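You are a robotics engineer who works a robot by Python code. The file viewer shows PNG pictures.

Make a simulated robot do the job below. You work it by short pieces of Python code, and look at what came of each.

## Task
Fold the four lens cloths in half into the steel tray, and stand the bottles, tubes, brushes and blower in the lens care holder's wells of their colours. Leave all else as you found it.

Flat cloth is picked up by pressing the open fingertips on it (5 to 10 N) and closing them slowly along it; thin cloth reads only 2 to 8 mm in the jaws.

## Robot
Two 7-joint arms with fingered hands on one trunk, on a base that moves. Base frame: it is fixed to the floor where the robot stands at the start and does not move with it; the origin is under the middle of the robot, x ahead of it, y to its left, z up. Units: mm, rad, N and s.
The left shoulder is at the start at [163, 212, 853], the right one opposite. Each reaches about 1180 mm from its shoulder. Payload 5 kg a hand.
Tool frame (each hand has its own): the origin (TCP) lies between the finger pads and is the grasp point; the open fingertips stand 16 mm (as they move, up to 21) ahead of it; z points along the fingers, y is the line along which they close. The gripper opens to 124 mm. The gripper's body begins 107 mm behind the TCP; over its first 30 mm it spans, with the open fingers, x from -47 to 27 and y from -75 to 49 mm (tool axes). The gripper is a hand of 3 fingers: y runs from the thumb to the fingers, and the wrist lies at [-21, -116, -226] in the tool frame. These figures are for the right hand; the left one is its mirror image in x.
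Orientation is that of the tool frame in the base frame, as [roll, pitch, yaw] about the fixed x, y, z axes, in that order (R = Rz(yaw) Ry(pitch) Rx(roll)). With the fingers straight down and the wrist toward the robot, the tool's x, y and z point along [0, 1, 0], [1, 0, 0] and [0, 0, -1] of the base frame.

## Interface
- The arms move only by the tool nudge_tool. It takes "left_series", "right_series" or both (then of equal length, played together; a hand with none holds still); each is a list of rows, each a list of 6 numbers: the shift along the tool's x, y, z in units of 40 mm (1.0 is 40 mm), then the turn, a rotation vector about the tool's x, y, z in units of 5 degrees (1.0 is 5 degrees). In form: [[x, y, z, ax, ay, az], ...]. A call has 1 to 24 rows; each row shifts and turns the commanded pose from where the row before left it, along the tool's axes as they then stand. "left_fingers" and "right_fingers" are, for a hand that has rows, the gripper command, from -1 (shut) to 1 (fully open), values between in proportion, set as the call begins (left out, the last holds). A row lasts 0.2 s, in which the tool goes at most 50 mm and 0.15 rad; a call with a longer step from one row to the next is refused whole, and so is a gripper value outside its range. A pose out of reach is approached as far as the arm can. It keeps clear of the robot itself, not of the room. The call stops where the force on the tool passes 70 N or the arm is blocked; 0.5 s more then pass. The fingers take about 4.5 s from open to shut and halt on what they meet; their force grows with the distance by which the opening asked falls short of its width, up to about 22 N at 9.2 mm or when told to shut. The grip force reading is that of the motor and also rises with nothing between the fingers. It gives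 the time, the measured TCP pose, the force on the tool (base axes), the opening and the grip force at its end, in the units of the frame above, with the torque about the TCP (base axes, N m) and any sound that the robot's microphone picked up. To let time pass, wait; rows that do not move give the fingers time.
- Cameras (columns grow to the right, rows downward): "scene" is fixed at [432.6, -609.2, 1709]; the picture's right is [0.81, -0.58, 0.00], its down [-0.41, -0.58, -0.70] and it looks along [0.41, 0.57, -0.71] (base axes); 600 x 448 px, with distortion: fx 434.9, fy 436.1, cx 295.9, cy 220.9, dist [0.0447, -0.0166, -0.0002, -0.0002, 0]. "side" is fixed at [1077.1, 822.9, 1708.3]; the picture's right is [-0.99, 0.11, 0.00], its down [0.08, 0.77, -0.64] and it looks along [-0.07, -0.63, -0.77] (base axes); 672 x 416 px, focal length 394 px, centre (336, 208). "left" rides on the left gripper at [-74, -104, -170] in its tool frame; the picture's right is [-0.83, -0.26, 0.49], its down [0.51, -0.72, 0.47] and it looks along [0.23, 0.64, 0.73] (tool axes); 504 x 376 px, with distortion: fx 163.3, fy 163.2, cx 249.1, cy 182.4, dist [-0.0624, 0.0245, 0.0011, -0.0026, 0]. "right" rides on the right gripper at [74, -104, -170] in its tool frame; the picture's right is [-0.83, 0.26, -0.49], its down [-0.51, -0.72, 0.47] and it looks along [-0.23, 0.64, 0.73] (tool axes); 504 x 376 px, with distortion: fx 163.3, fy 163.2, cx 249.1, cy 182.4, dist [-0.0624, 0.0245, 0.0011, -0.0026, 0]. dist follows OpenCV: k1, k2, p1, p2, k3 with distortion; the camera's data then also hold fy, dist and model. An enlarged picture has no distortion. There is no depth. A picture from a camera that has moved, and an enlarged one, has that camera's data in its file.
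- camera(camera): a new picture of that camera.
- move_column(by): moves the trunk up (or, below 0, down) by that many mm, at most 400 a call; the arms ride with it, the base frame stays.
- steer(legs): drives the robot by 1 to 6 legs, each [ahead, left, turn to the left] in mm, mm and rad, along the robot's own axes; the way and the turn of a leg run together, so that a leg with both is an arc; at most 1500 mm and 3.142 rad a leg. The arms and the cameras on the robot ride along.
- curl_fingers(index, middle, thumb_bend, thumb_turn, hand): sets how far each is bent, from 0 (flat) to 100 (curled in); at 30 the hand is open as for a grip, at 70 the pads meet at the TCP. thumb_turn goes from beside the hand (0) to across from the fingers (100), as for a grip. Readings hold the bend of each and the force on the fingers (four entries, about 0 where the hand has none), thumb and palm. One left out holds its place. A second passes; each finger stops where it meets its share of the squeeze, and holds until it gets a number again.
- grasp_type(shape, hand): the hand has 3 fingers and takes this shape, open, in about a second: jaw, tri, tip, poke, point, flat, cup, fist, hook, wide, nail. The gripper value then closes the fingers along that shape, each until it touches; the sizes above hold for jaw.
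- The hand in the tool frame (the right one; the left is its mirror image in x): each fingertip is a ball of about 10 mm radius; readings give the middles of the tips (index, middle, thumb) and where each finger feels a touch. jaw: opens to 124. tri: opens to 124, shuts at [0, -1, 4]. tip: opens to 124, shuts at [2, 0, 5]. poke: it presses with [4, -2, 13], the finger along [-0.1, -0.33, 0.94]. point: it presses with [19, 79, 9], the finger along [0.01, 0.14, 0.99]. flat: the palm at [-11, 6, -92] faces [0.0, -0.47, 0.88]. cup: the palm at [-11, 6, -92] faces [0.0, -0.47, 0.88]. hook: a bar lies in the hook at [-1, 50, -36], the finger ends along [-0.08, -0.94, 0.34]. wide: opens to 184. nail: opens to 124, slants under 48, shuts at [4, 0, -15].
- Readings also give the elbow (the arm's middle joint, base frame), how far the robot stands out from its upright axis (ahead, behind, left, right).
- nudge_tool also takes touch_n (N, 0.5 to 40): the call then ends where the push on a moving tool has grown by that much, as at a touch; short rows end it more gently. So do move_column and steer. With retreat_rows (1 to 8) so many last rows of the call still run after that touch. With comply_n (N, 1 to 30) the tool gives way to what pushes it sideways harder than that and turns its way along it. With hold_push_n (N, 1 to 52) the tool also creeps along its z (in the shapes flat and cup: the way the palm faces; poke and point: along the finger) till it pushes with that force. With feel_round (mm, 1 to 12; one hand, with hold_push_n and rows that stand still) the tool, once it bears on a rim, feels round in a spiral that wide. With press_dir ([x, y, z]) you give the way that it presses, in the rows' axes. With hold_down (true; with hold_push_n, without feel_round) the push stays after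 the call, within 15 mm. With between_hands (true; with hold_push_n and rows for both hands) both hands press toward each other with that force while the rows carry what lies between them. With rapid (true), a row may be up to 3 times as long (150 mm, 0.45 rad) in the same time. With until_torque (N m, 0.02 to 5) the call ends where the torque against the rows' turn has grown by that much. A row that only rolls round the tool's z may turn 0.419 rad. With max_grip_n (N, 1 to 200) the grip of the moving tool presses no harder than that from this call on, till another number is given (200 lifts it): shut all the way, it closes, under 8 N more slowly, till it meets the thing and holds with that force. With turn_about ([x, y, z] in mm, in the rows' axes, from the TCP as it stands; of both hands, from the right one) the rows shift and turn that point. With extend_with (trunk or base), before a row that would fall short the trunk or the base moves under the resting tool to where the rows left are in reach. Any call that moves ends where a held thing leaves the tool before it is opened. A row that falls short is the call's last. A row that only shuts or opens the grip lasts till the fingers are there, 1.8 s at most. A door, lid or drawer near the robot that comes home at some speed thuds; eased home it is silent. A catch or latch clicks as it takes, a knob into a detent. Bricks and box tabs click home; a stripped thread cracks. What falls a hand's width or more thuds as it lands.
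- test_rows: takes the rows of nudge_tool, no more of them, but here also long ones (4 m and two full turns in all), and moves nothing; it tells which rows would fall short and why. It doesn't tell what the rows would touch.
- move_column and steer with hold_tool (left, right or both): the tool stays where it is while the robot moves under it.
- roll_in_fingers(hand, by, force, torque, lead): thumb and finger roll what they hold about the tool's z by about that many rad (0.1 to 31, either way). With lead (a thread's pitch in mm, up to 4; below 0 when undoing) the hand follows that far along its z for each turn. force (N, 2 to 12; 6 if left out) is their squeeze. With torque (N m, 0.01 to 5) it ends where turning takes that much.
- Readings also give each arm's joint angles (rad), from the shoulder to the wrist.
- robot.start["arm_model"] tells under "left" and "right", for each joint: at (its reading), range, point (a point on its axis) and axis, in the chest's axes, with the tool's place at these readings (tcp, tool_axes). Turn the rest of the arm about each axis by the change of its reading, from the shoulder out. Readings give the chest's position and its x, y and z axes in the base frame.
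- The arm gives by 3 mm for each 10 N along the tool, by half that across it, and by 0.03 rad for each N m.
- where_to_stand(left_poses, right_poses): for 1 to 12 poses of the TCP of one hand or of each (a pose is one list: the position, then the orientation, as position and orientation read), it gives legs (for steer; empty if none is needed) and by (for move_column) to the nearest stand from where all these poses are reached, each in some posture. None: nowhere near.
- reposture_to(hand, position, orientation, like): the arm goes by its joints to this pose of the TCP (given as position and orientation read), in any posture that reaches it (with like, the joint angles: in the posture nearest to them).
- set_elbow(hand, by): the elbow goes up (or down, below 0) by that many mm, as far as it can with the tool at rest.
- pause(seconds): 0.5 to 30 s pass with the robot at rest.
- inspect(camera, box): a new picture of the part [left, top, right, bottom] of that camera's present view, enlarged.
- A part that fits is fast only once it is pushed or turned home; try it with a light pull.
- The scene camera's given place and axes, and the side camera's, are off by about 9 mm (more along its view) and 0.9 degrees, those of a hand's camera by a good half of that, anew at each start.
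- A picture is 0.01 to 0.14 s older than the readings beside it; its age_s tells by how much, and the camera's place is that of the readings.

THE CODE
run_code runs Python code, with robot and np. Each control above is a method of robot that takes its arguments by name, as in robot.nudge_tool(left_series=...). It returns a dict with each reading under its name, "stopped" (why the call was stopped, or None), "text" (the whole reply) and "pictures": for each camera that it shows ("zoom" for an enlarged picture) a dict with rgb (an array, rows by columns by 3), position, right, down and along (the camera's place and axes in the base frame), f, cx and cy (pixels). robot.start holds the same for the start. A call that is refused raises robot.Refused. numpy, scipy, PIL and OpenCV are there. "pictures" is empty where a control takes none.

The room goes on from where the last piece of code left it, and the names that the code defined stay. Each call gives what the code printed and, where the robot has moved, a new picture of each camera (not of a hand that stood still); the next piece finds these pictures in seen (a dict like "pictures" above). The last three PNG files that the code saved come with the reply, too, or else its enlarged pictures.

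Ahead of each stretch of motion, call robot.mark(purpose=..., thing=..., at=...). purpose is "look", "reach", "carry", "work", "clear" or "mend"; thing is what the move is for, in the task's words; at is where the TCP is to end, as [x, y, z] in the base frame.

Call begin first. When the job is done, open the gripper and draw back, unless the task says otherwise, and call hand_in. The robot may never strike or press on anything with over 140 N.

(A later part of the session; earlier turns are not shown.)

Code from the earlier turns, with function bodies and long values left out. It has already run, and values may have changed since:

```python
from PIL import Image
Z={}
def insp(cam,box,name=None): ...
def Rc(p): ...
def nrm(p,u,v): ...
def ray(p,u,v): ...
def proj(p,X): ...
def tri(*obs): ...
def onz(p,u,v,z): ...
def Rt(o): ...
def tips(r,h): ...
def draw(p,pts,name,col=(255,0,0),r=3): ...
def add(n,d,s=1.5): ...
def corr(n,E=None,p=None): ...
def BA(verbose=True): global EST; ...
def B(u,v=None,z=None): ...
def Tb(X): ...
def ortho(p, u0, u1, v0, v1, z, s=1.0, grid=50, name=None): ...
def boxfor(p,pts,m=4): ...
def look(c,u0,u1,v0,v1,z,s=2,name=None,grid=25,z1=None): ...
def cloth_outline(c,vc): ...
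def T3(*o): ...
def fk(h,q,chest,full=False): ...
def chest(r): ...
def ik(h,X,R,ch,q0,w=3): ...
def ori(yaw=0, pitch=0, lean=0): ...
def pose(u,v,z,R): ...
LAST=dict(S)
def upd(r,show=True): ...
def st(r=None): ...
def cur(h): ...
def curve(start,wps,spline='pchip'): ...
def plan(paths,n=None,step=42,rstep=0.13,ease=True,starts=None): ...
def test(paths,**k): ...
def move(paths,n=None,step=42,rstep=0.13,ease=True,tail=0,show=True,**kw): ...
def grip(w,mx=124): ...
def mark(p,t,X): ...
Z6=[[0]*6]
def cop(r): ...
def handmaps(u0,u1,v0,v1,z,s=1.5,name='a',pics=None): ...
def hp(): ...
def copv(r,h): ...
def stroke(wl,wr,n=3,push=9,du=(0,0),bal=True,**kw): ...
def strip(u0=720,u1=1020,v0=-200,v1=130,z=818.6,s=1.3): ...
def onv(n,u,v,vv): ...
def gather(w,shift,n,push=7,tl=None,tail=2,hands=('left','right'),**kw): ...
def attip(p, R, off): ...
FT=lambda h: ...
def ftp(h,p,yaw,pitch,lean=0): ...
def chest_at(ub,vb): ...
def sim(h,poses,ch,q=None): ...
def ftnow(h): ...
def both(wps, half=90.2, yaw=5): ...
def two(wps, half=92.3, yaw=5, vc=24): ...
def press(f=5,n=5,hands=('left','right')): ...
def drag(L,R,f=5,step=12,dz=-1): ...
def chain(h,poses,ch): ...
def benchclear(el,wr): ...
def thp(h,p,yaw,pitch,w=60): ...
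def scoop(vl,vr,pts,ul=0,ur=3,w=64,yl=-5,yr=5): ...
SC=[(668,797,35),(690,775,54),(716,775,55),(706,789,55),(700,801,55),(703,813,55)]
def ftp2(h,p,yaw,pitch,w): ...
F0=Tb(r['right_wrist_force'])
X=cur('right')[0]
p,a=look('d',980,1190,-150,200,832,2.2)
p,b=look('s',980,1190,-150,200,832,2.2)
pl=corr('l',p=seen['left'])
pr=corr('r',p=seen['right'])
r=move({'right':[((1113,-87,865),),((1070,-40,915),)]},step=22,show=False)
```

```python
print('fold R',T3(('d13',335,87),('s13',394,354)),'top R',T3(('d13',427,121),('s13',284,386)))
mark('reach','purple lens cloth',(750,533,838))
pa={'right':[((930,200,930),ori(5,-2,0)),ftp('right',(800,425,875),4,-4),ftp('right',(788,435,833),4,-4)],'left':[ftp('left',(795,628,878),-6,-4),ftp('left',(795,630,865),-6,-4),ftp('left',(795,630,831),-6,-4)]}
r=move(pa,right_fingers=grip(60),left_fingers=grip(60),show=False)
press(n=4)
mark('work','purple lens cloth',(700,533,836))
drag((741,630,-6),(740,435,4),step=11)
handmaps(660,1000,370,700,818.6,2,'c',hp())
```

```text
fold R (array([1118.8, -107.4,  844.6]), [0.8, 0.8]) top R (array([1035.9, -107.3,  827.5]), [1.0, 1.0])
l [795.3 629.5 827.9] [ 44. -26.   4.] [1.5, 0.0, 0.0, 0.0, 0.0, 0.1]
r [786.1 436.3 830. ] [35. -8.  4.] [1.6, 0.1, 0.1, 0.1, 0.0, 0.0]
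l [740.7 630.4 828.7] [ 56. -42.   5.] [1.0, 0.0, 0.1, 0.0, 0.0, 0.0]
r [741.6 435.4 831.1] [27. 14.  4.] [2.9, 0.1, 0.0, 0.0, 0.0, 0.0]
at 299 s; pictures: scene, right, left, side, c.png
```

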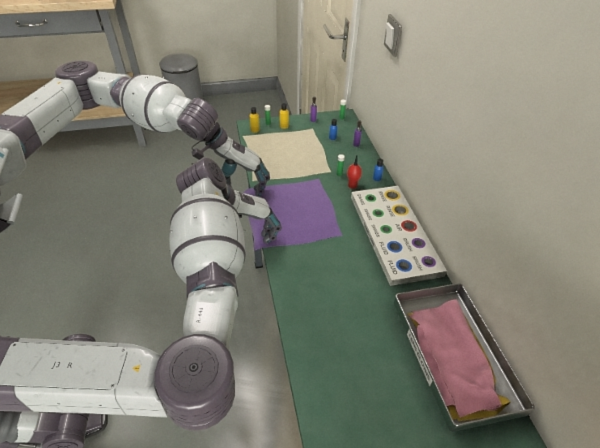

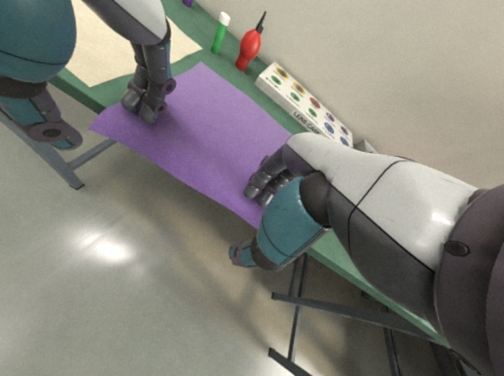

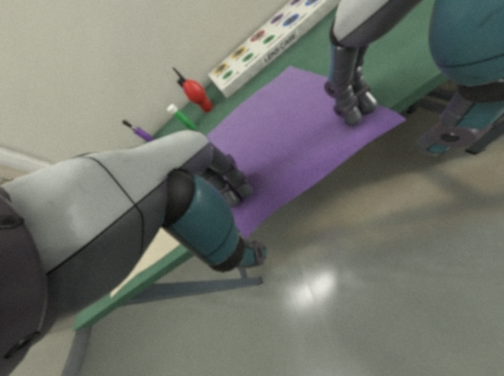

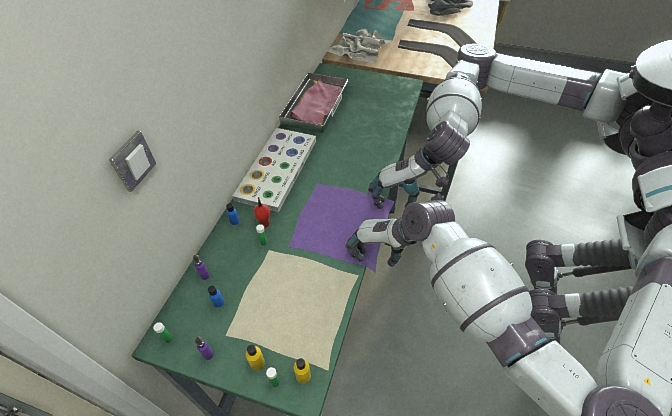

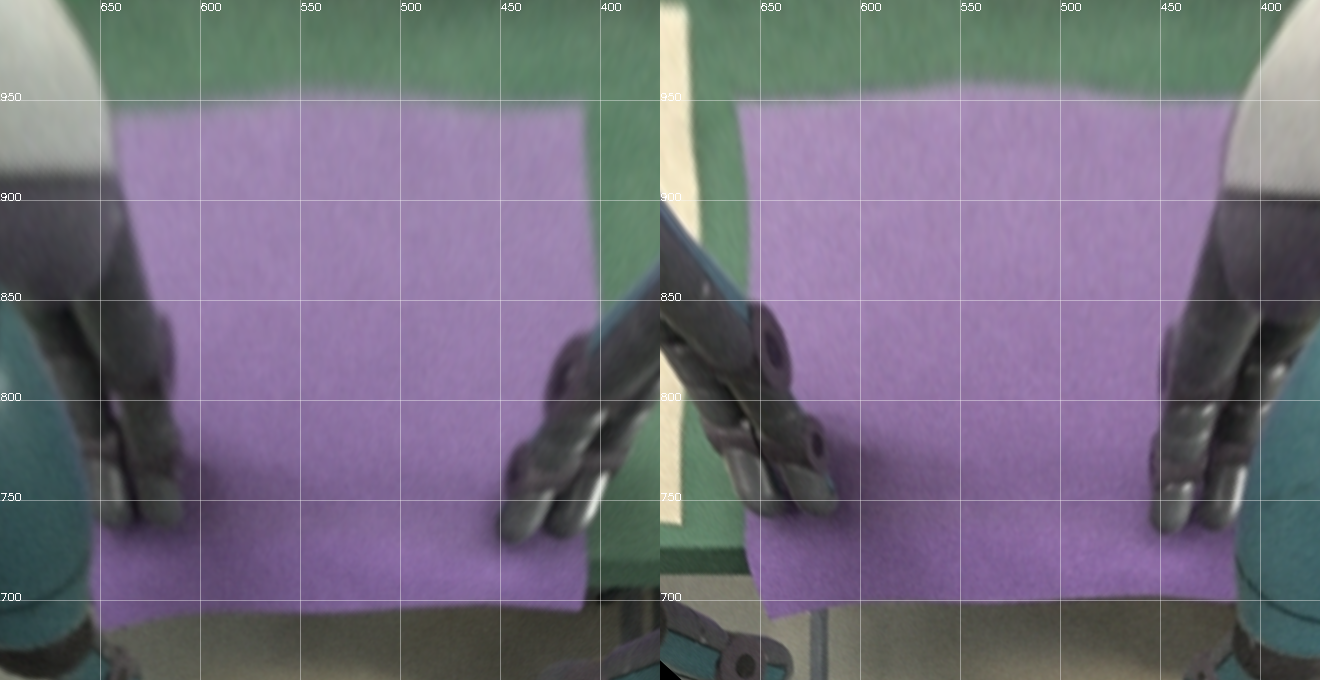

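```python
import inspect as _i
st()
```

```text
['']
l [701.7 631.2 836.2] rot [-0.1  3.7 -6.2] w 59.9 g 0.0 F [2.2 1.6 4.7] ff [1.0, 0.0, 0.1, 0.0, 0.0, 0.0] elb [ 277.  960. 1040.] q [2.04, 1.24, -1.36, 2.08, 1.15, -1.2, 0.77]
r [701.5 435.9 838.3] rot [0.  3.7 4.1] w 60.0 g 0.1 F [1.8 0.4 4.1] ff [2.9, 0.1, 0.0, 0.0, 0.0, 0.0] elb [ 563.  -33. 1034.] q [2.14, 0.35, -1.48, 1.91, 0.95, -1.6, 1.46]
t 298.3 base [ -4.8 304.9] -0.413 chest [  82.4  304.  1078.5]
at 299 s; pictures: none, as the robot has not moved
```

```python
ps={c:robot.camera(camera=c)['pictures'][c] for c in('scene','side','left','right')}
Image.fromarray(ps['scene']['rgb']).resize((1200,896)).save('a.png')
Image.fromarray(ps['side']['rgb']).resize((1344,832)).save('b.png')
Image.fromarray(np.hstack([ps['left']['rgb'],ps['right']['rgb']])).resize((1512,564)).save('c.png')
```

```text
at 299 s; pictures: a.png, b.png, c.png
```

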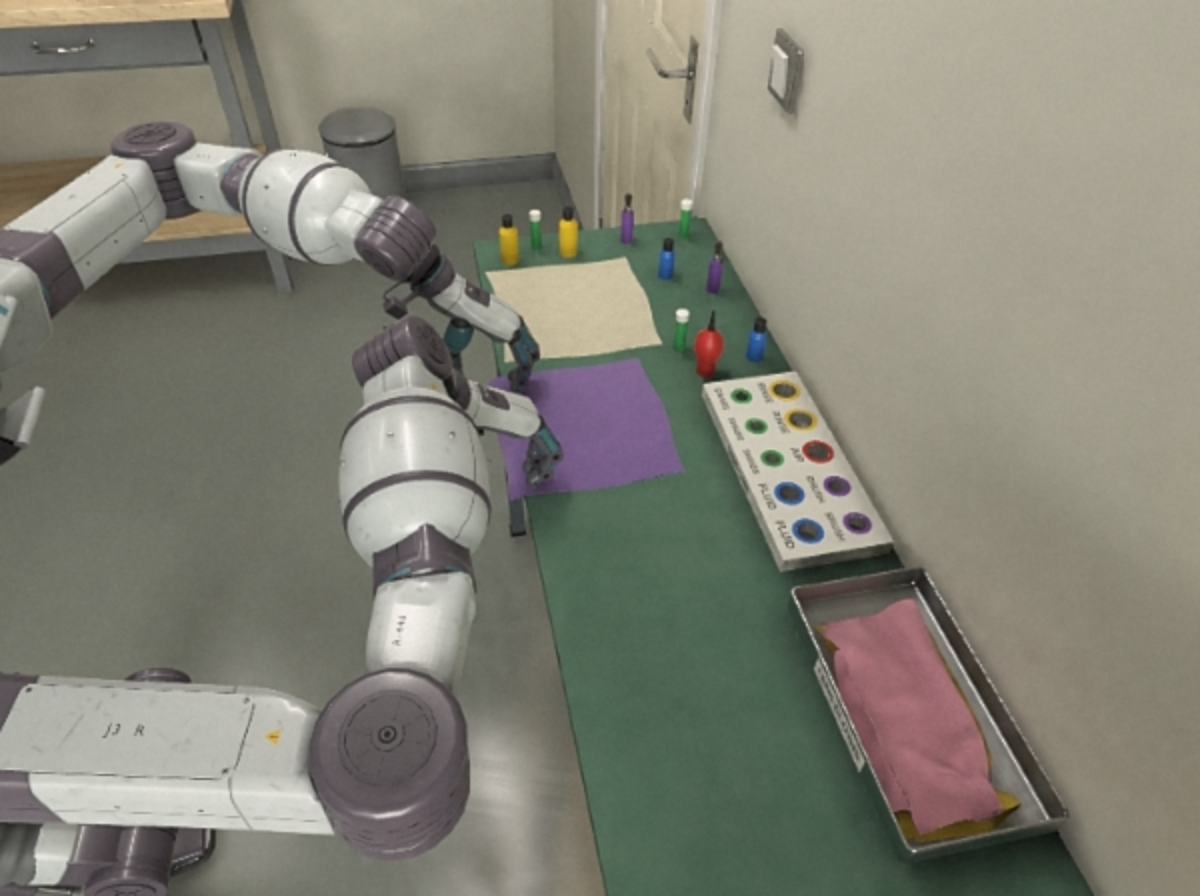

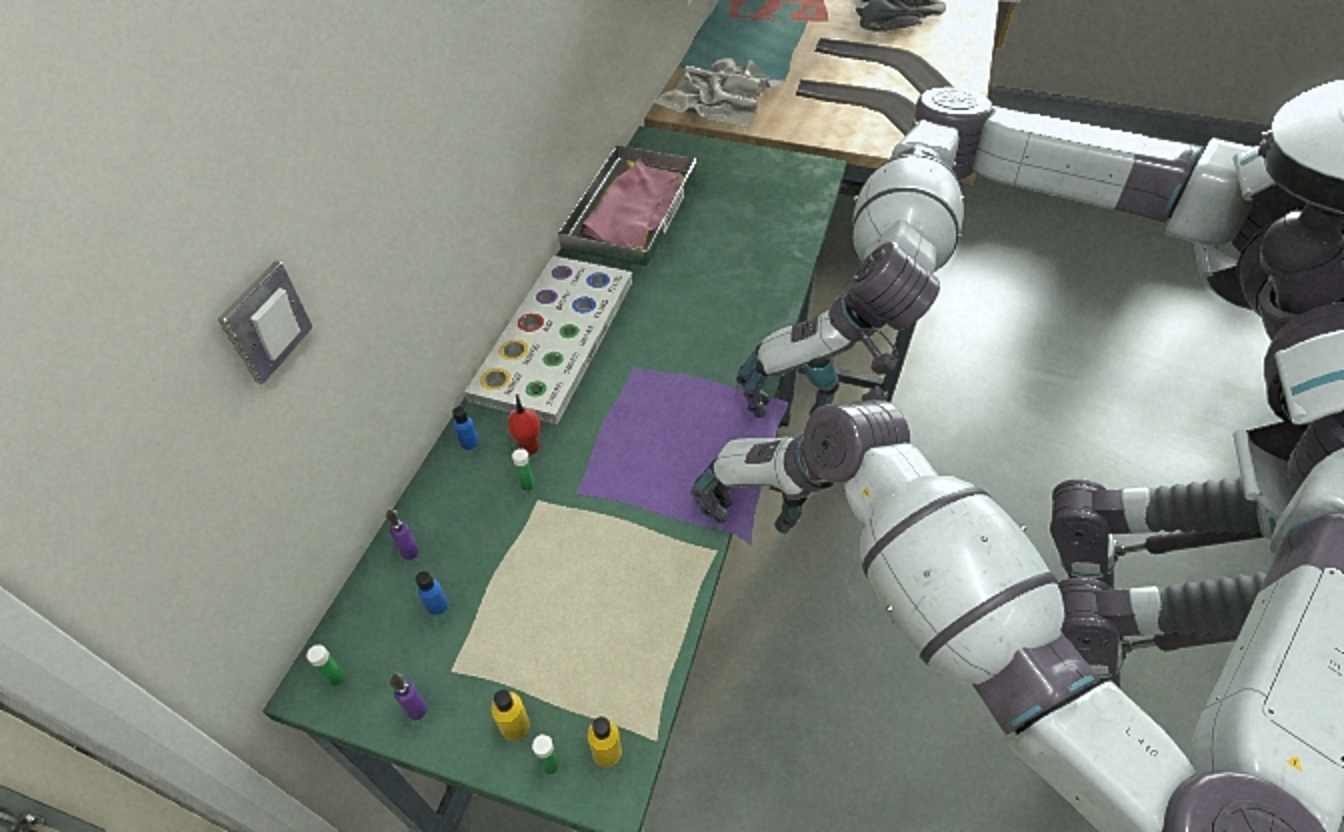

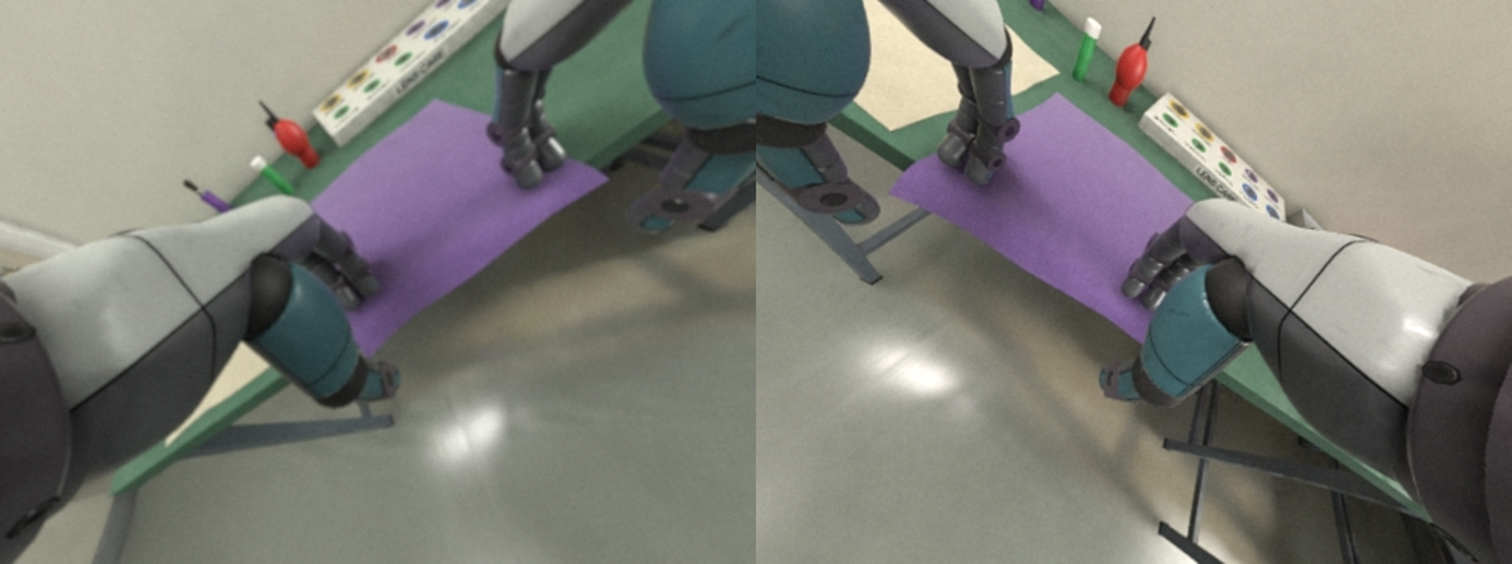

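```python
pa=scoop(630,435,SC,ul=0,ur=3,yl=-5,yr=4)
pa['left']=[((697,631,841),ori(-5.5,12,0))]+pa['left']
pa['right']=[((698,436,842),ori(4,12,0))]+pa['right']
test(pa,step=14)
mark('reach','purple lens cloth',pa['left'][-1][0])
r=move(pa,step=14,left_fingers=grip(64),right_fingers=grip(64))
for h in('left','right'): print(h,np.round(tips(LAST,h)))
```

```text
15 rows: every row is in reach
left fingertips at the last pose, as now bent (base frame): [[940.0, 249.0, 877.0], [950.0, 270.0, 875.0], [901.0, 280.0, 811.0]]
right fingertips at the last pose, as now bent (base frame): [[871.0, 93.0, 877.0], [863.0, 71.0, 877.0], [823.0, 101.0, 811.0]]
["left joints allow a turn about the tool's z of: [0.873, -2.094]", "right joints allow a turn about the tool's z of: [1.745, -1.92]"]
l [723.9 627.7 847.1] rot [  0.1 -53.9  -4.8] w 63.8 g 0.1 F [-1.7 -2.2  0.5] ff [0.0, 0.0, 0.0, 0.0, 0.0, 0.0] elb [ 187.  984. 1005.] q [1.59, 1.41, -1.36, 2.29, -0.6, -0.85, 1.91]
r [727.1 437.1 847.1] rot [ -0.6 -54.3   4.6] w 63.8 g 0.0 F [ 0.7 -0.3 -0.4] ff [0.0, 0.0, 0.0, 0.0, 0.0, 0.1] elb [ 567.  -15. 1019.] q [2.14, 0.31, -1.93, 2.11, -0.22, -1.79, 1.85]
t 302.3 base [ -4.8 304.9] -0.413 chest [  82.8  304.2 1078.1]
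left [[939. 248. 877.]
 [952. 270. 879.]
 [900. 281. 811.]]
right [[873.  93. 879.]
 [864.  72. 879.]
 [823. 103. 810.]]
at 302 s; pictures: scene, right, left, side
```

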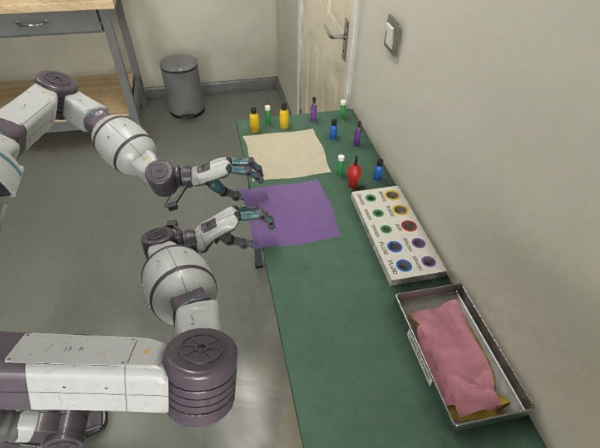

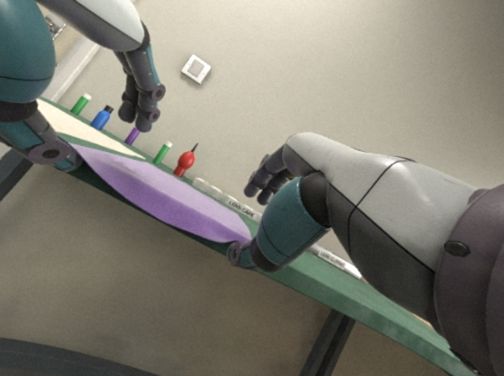

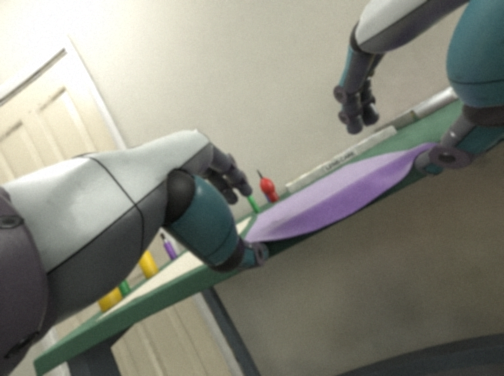

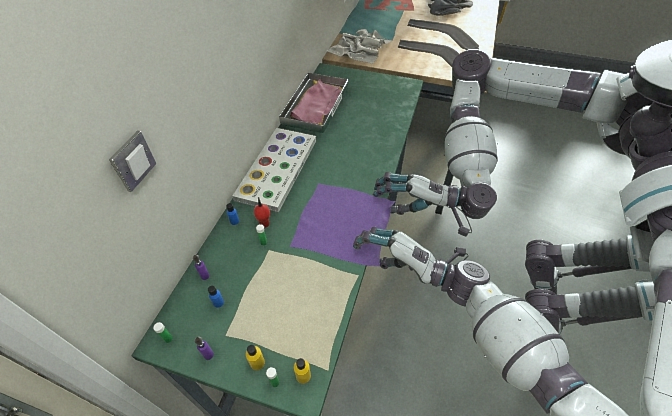

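```python
a=insp('side',[350,185,430,285])['rgb'];b=insp('scene',[205,170,285,270])['rgb']
c=insp('left',[210,190,310,290])['rgb'];d=insp('right',[190,190,290,290])['rgb']
f=lambda x:np.array(Image.fromarray(x).resize((int(x.shape[1]*500/x.shape[0]),500)))
Image.fromarray(np.hstack([f(a),f(b)])).save('a.png');Image.fromarray(np.hstack([f(c),f(d)])).save('b.png')
```

```text
at 302 s; pictures: a.png, b.png
```

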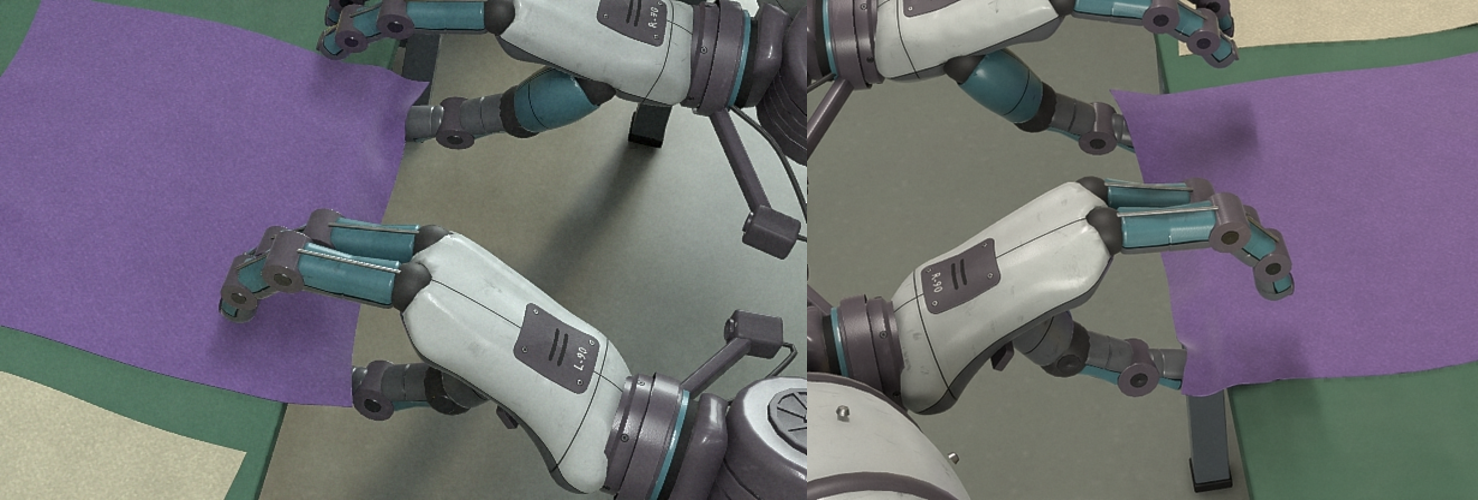

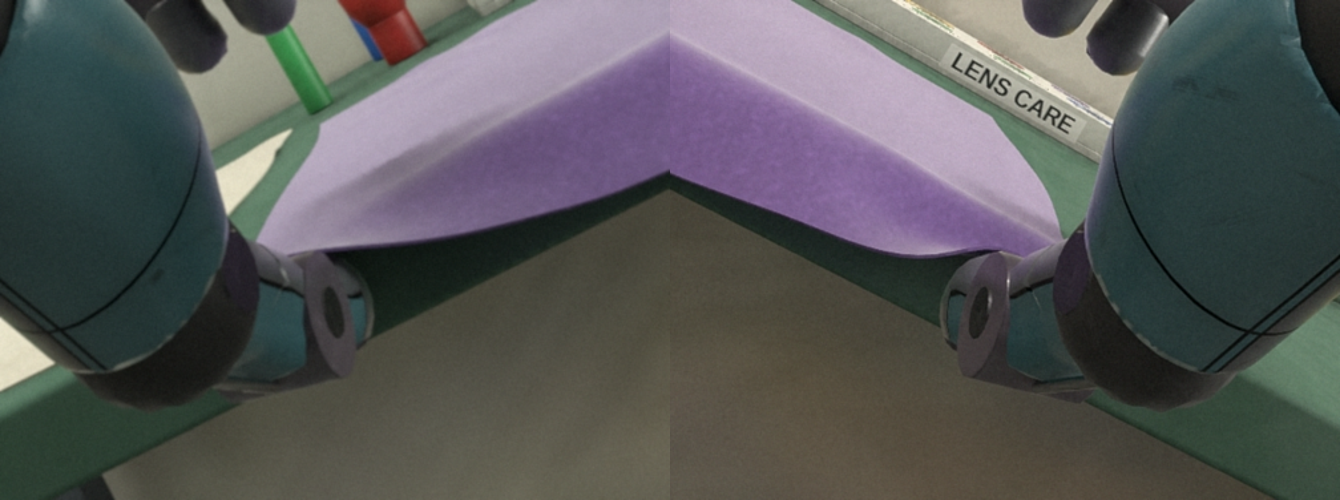

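```python
rows=[[0,-3.6/40,0,0,0,0]]*7+Z6*5
mark('reach','purple lens cloth',(709,627,827))
r=upd(robot.nudge_tool(left_series=rows,right_series=rows,left_fingers=-1,right_fingers=-1))
a=insp('side',[350,185,430,285])['rgb'];b=insp('scene',[205,170,285,270])['rgb']
c=insp('left',[200,180,300,280])['rgb'];d=insp('right',[200,180,300,280])['rgb']
Image.fromarray(np.hstack([f(a),f(b)])).save('a.png');Image.fromarray(np.hstack([f(c),f(d)])).save('b.png')
```

```text
["left joints allow a turn about the tool's z of: [4.712, -2.094]", "right joints allow a turn about the tool's z of: [1.92, -2.094]"]
l [709.2 628.9 826.8] rot [  0.1 -53.9  -4.8] w 0.0 g 0.1 F [-1.6 -2.5  1.2] ff [0.1, 0.1, 0.0, 0.1, 0.0, 0.0] elb [ 180.  985. 1003.] q [1.54, 1.42, -1.37, 2.3, -0.67, -0.87, 1.96]
r [712.7 436.2 826.5] rot [ -0.6 -54.3   4.6] w 0.0 g 0.1 F [0.2 0.2 1.2] ff [0.0, 0.0, 0.1, 0.0, 0.0, 0.1] elb [ 566.  -11. 1005.] q [2.12, 0.3, -1.96, 2.12, -0.26, -1.82, 1.87]
t 305.1 base [ -4.8 304.9] -0.413 chest [  82.7  304.1 1077.5]
at 306 s; pictures: scene, right, left, side, a.png, b.png
```

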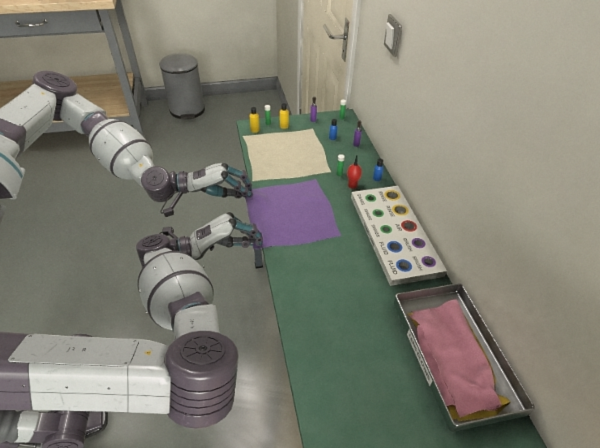

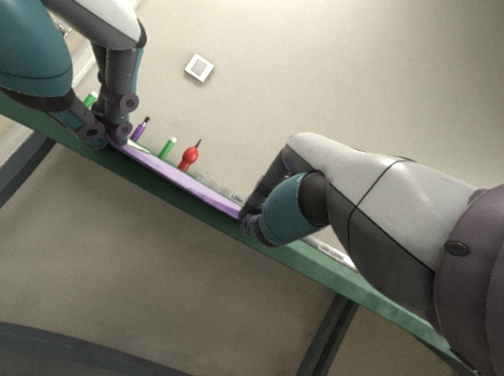

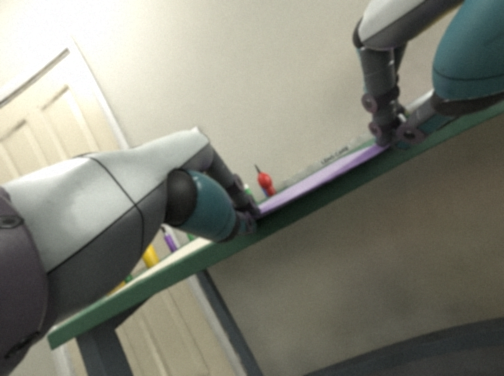

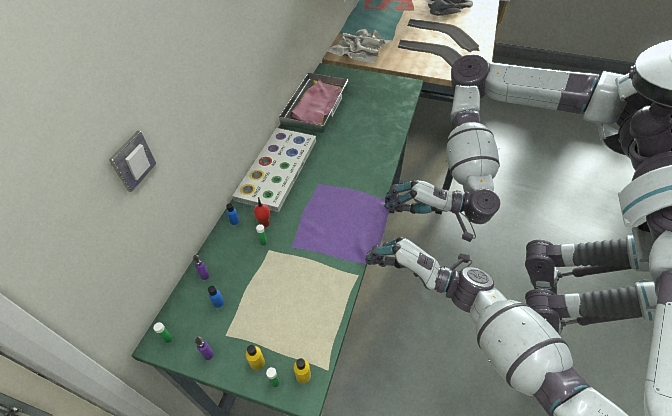

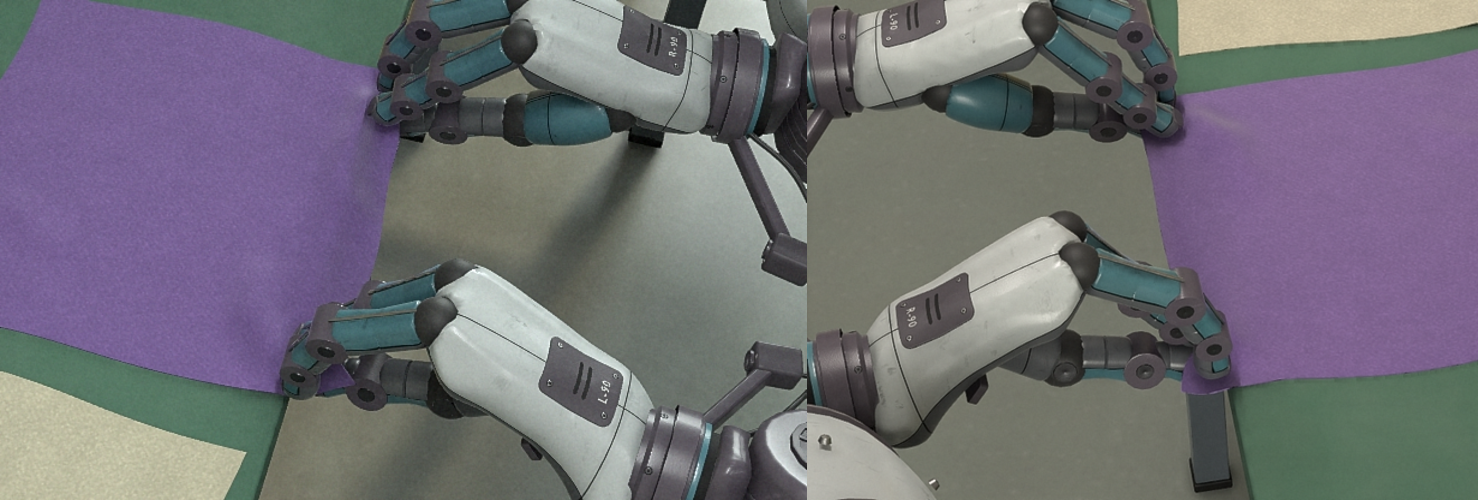

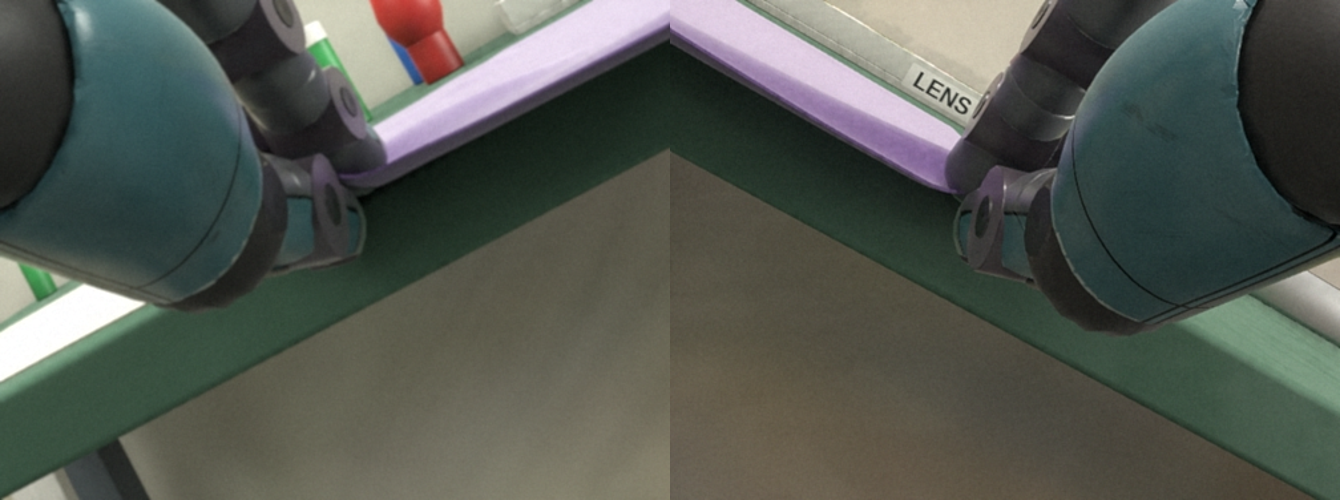

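```python
pl,pr=cur('left')[0],cur('right')[0]
print(pl,pr)
half=(pl[1]-pr[1])/2;vc=(pl[1]+pr[1])/2;print(half,vc)
car=both([(718,vc,872,48),(765,vc-5,985,40),(830,vc-70,1090,32),(900,280,1122,28),(965,90,1122,26),(1020,24,1114,25)],half-0.5,yaw=4)
lay=two([(1018,1028,1085,25),(1020,1029,1056,25),(1052,1058,1041,25),(1092,1096,1000,28),(1134,1135,950,33),(1100,1100,900,28),(1055,1055,858,17)],half-0.5,yaw=4,vc=23)
test(car,step=32)
pa={h:car[h]+lay[h] for h in car}
test(pa,step=70,rstep=.3)
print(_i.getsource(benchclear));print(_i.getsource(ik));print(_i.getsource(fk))
```

```text
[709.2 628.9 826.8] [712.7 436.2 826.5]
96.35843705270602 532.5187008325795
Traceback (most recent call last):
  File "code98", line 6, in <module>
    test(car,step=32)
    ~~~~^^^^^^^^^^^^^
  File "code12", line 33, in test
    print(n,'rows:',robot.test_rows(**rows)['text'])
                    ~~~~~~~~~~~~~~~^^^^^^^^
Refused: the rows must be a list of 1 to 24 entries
at 306 s; pictures: none, as the robot has not moved
```

```python
test(car,step=50)
pa={h:car[h]+lay[h] for h in car}
test(pa,step=70,rstep=.3)
```

```text
18 rows: every row is in reach
left fingertips at the last pose, as now bent (base frame): [[976.0, -326.0, 1112.0], [986.0, -303.0, 1113.0], [971.0, -309.0, 1108.0]]
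right fingertips at the last pose, as now bent (base frame): [[901.0, -489.0, 1110.0], [895.0, -507.0, 1110.0], [887.0, -492.0, 1107.0]]
18 rows: every row is in reach
left fingertips at the last pose, as now bent (base frame): [[1008.0, -342.0, 855.0], [1018.0, -320.0, 856.0], [1002.0, -325.0, 853.0]]
right fingertips at the last pose, as now bent (base frame): [[933.0, -504.0, 853.0], [927.0, -522.0, 854.0], [919.0, -507.0, 852.0]]
at 306 s; pictures: scene, side
```

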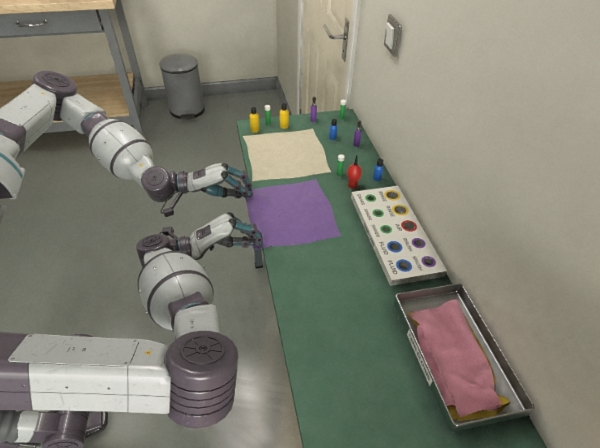

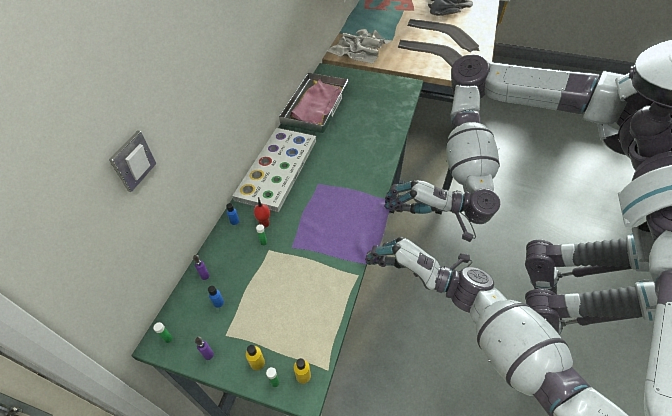

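```python
mark('carry','purple lens cloth',(1020,24,1114))
print(len(plan(car,step=36)['left_series']))
r=move(car,step=36)
```

```text
24
["left joints allow a turn about the tool's z of: [1.396, -1.047]", "right joints allow a turn about the tool's z of: [1.571, -1.396]"]
l [1016.7  119.3 1114.6] rot [  0.1 -25.3  -4.2] w 0.0 g 22.5 F [-0.8 -1.   0.2] ff [0.1, 0.0, 0.1, 0.0, 0.1, 0.0] elb [ 568.  501. 1147.] q [2.37, 0.03, -1.34, 1.05, 0.7, -1.2, 1.0]
r [1017.7  -73.8 1112.8] rot [  0.3 -25.1   3.7] w 0.0 g 21.8 F [ 0.3 -0.4  0. ] ff [0.0, 0.0, 0.0, 0.0, 0.0, 0.0] elb [ 425. -256. 1128.] q [2.39, 0.9, -1.4, 1.32, 1.17, -0.88, 0.47]
t 311.2 base [ -4.8 304.9] -0.413 chest [  82.9  304.4 1078.7]
at 312 s; pictures: scene, right, left, side
```

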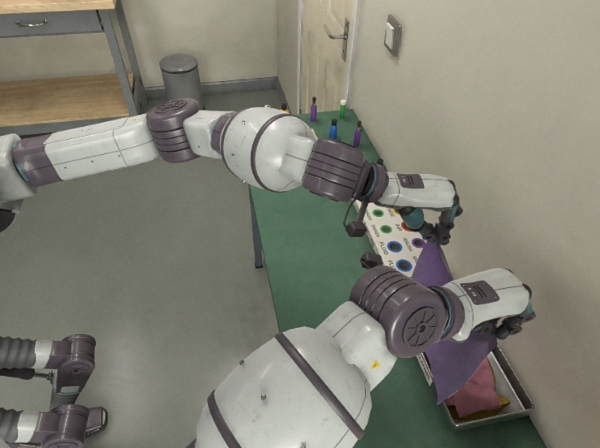

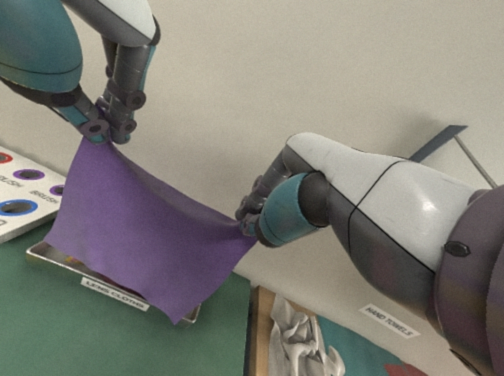

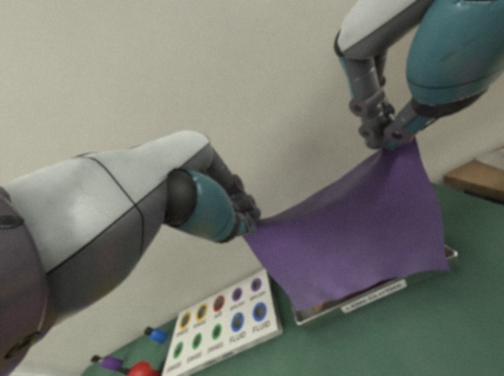

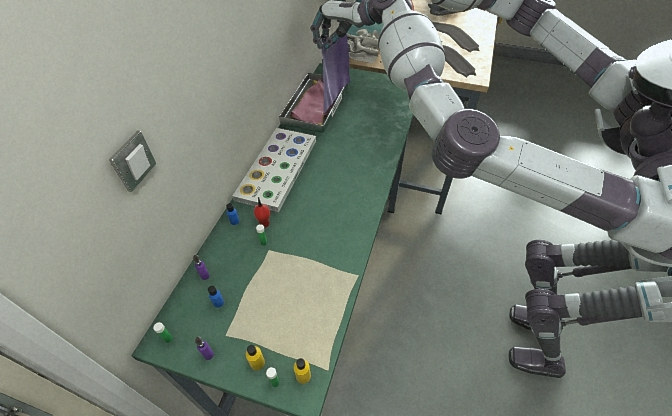

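```python
p=hp()
handmaps(950,1100,-160,200,880,2,'a',p)
a=insp('left',[270,220,470,340],'l90');b=insp('right',[20,220,220,340],'r90');
Image.fromarray(np.vstack([a['rgb'],b['rgb']])).save('b.png')
c=insp('side',[280,30,380,140],'d90')
print(a['rgb'].shape,b['rgb'].shape)
```

```text
(376, 504, 3) (376, 504, 3)
at 313 s; pictures: r90.png, b.png, d90.png
```

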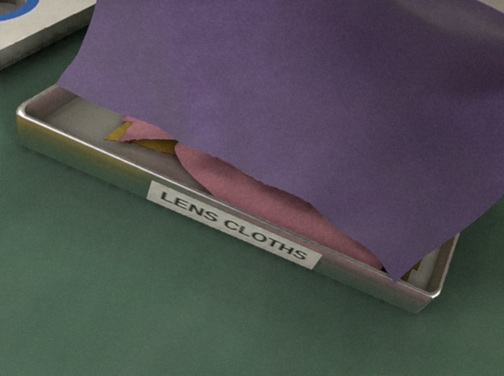

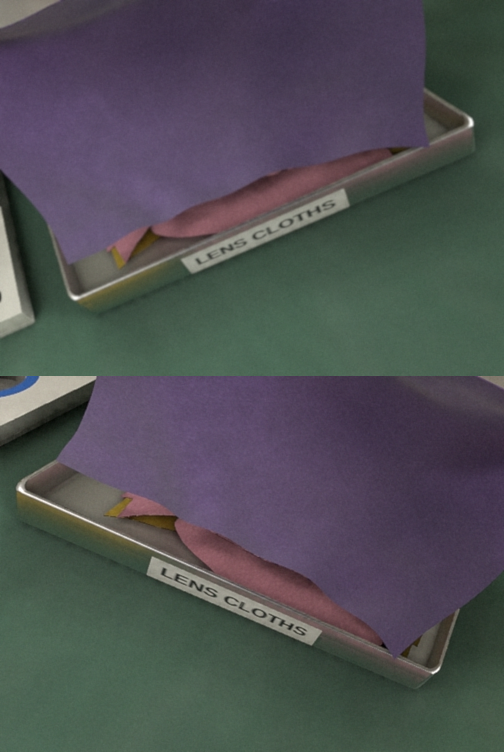

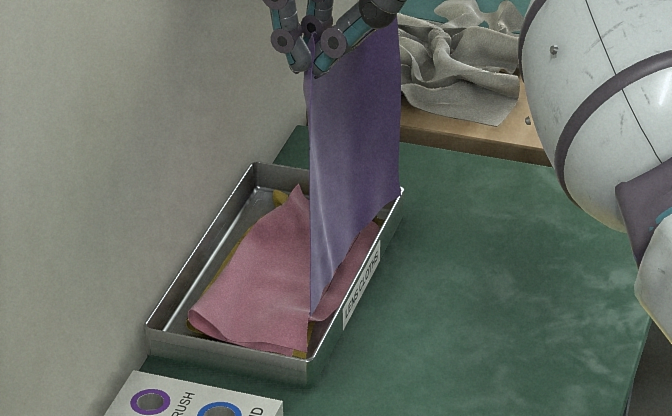

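```python
print('L corner',T3(('l90',67,265),('r90',58,84)))
print('R corner',T3(('l90',428,147),('r90',397,282)))
print('rim L',T3(('l90',77,298),('r90',18,108)),'rim R',T3(('l90',473,123),('r90',438,298)))
print('side L',T3(('l90',67,265),('d90',311,313)), T3(('l90',428,147),('d90',402,190)))
handmaps(950,1100,-160,200,880,2,'a',p)
```

```text
L corner (array([1024.5,  173.5,  849.7]), [0.1, 0.1])
R corner (array([1009.8,  -97.5,  825.6]), [0.5, 0.5])
rim L (array([1004.2,  174.4,  847.5]), [0.8, 0.8]) rim R (array([1019. , -138.9,  807.1]), [1.1, 1.1])
side L (array([1008.1,  160.4,  893.6]), [4.0, 4.0]) (array([993.2, -77.8, 877.9]), [4.1, 4.1])
at 313 s; pictures: a.png
```

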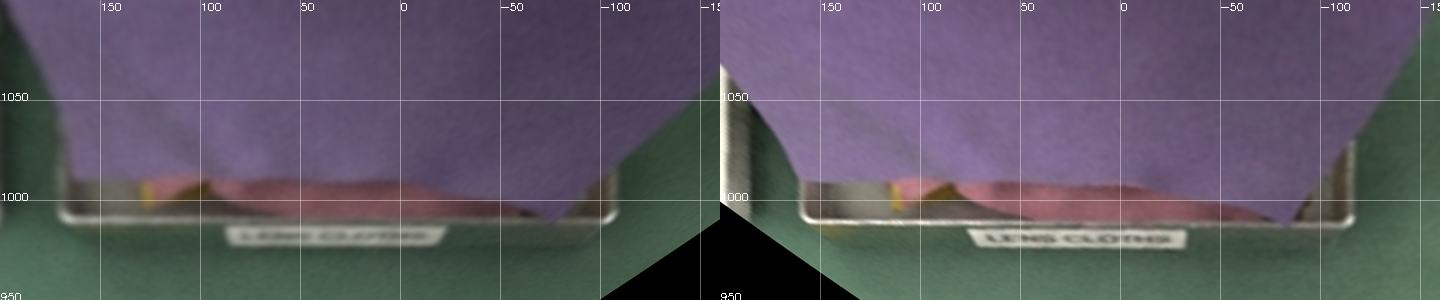

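```python
def two2(wps,half,yaw,vc):
    # wps: (uL,zL,uR,zR,pitch[,vc])
    return {h:[((w[i],(w[5] if len(w)>5 else vc)+s*half,w[i+1]),ori(-s*yaw,w[4],0)) for w in wps] for i,h,s in ((0,'left',1),(2,'right',-1))}
lay=two2([(1027,1082,1039,1092,25,19),(1029,1051,1041,1061,25,19),(1057,1036,1066,1046,25,20),(1094,996,1101,1006,28,22),(1133,946,1136,957,33,23)],half-0.5,4,23)
mark('work','purple lens cloth',(1134,23,952))
r=move(lay,step=15)
p=hp()
handmaps(980,1180,-160,200,835,2,'a',p)
c=insp('side',[270,50,370,150],'d91');c=insp('scene',[380,270,560,440],'s91')
```

```text
["left joints allow a turn about the tool's z of: [0.524, -0.524]", "right joints allow a turn about the tool's z of: [1.745, 0.0]"]
l [1132.5  117.5  946. ] rot [ -0.1 -32.8  -4.2] w 0.0 g 21.5 F [-1.  -1.6  0.4] ff [0.0, 0.0, 0.1, 0.0, 0.0, 0.1] elb [ 568.  431. 1061.] q [2.2, -0.12, -1.5, 0.65, 0.49, -0.77, 1.13]
r [1135.8  -73.8  956.4] rot [ -0.2 -32.9   3.9] w 0.0 g 22.3 F [ 0.3 -0.3  0.2] ff [0.0, 0.1, 0.0, 0.0, 0.1, 0.0] elb [ 484. -195. 1051.] q [2.16, 0.73, -1.41, 1.0, 1.02, -0.48, 0.47]
t 316.5 base [ -4.8 304.9] -0.413 chest [  82.6  304.2 1079.1]
at 317 s; pictures: scene, right, left, side, a.png, d91.png, s91.png
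```

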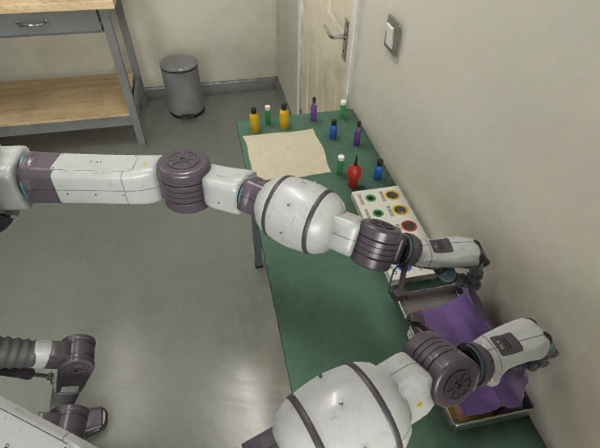

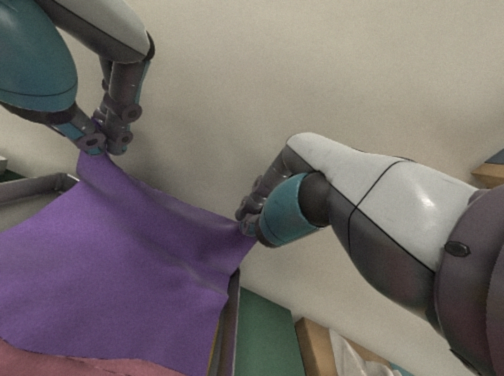

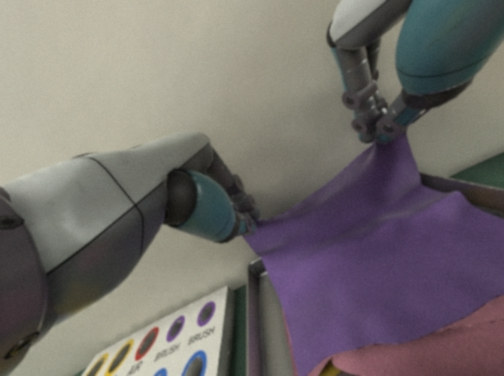

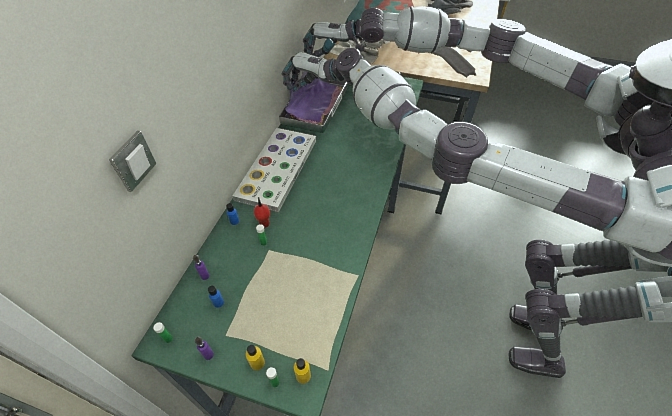

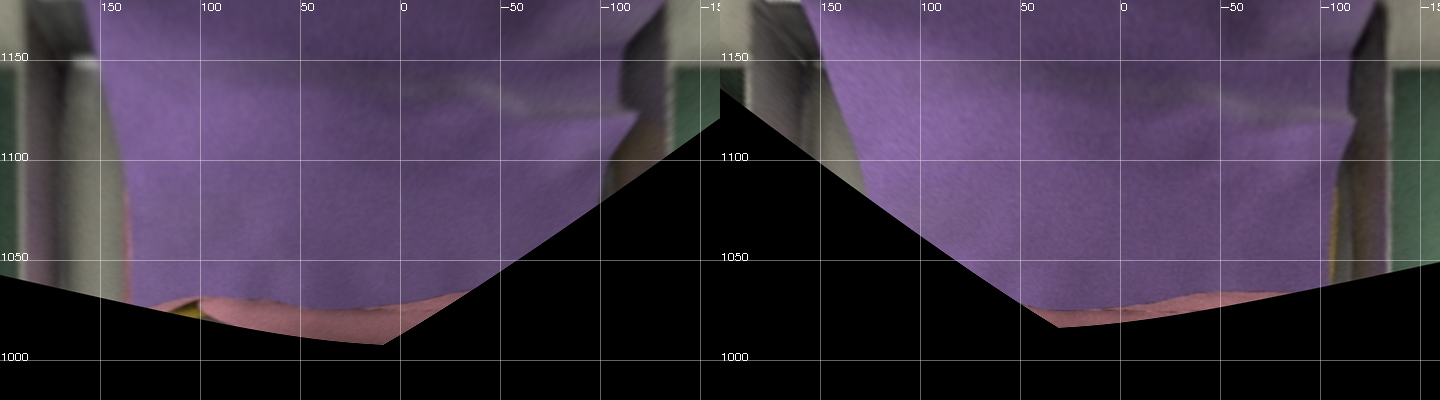

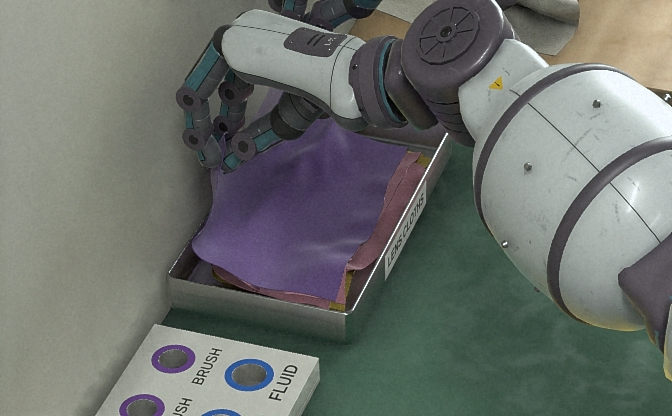

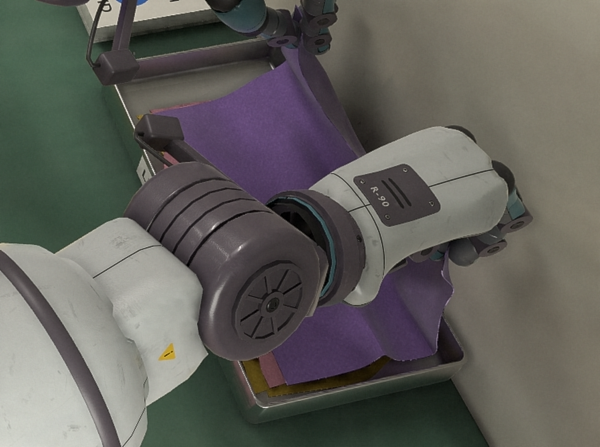

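```python
ret=two2([(1130,934,1130,940,33,21),(1104,903,1101,905,28,19),(1082,879,1078,880,22,17),(1064,861,1059,861,17,16)],half-0.5,4,23)
mark('work','purple lens cloth',(1061,16,861))
r=move(ret,step=13)
p=hp()
handmaps(980,1180,-160,200,842,2,'a',p)
c=insp('side',[270,60,360,140],'d92');c=insp('scene',[380,270,560,440],'s92')
```

```text
["left joints allow a turn about the tool's z of: [1.047, -0.698]", "right joints allow a turn about the tool's z of: [1.571, -1.047]"]
l [1064.3  111.6  860.8] rot [  0.  -17.2  -3.7] w 0.0 g 21.7 F [-0.9 -0.3 -0.1] ff [0.1, 0.0, 0.0, 0.0, 0.1, 0.0] elb [ 571.  454. 1036.] q [2.15, -0.07, -1.48, 0.8, 0.69, -0.98, 1.02]
r [1058.5  -79.8  861.7] rot [  0.  -17.1   4. ] w 0.0 g 21.8 F [ 0.3 -0.1  0.4] ff [0.0, 0.0, 0.0, 0.0, 0.0, 0.0] elb [ 456. -229. 1039.] q [2.13, 0.82, -1.47, 1.16, 1.15, -0.69, 0.44]
t 319.4 base [ -4.8 304.9] -0.413 chest [  82.9  304.4 1078.2]
at 323 s; pictures: scene, right, left, side, a.png, d92.png, s92.png
```

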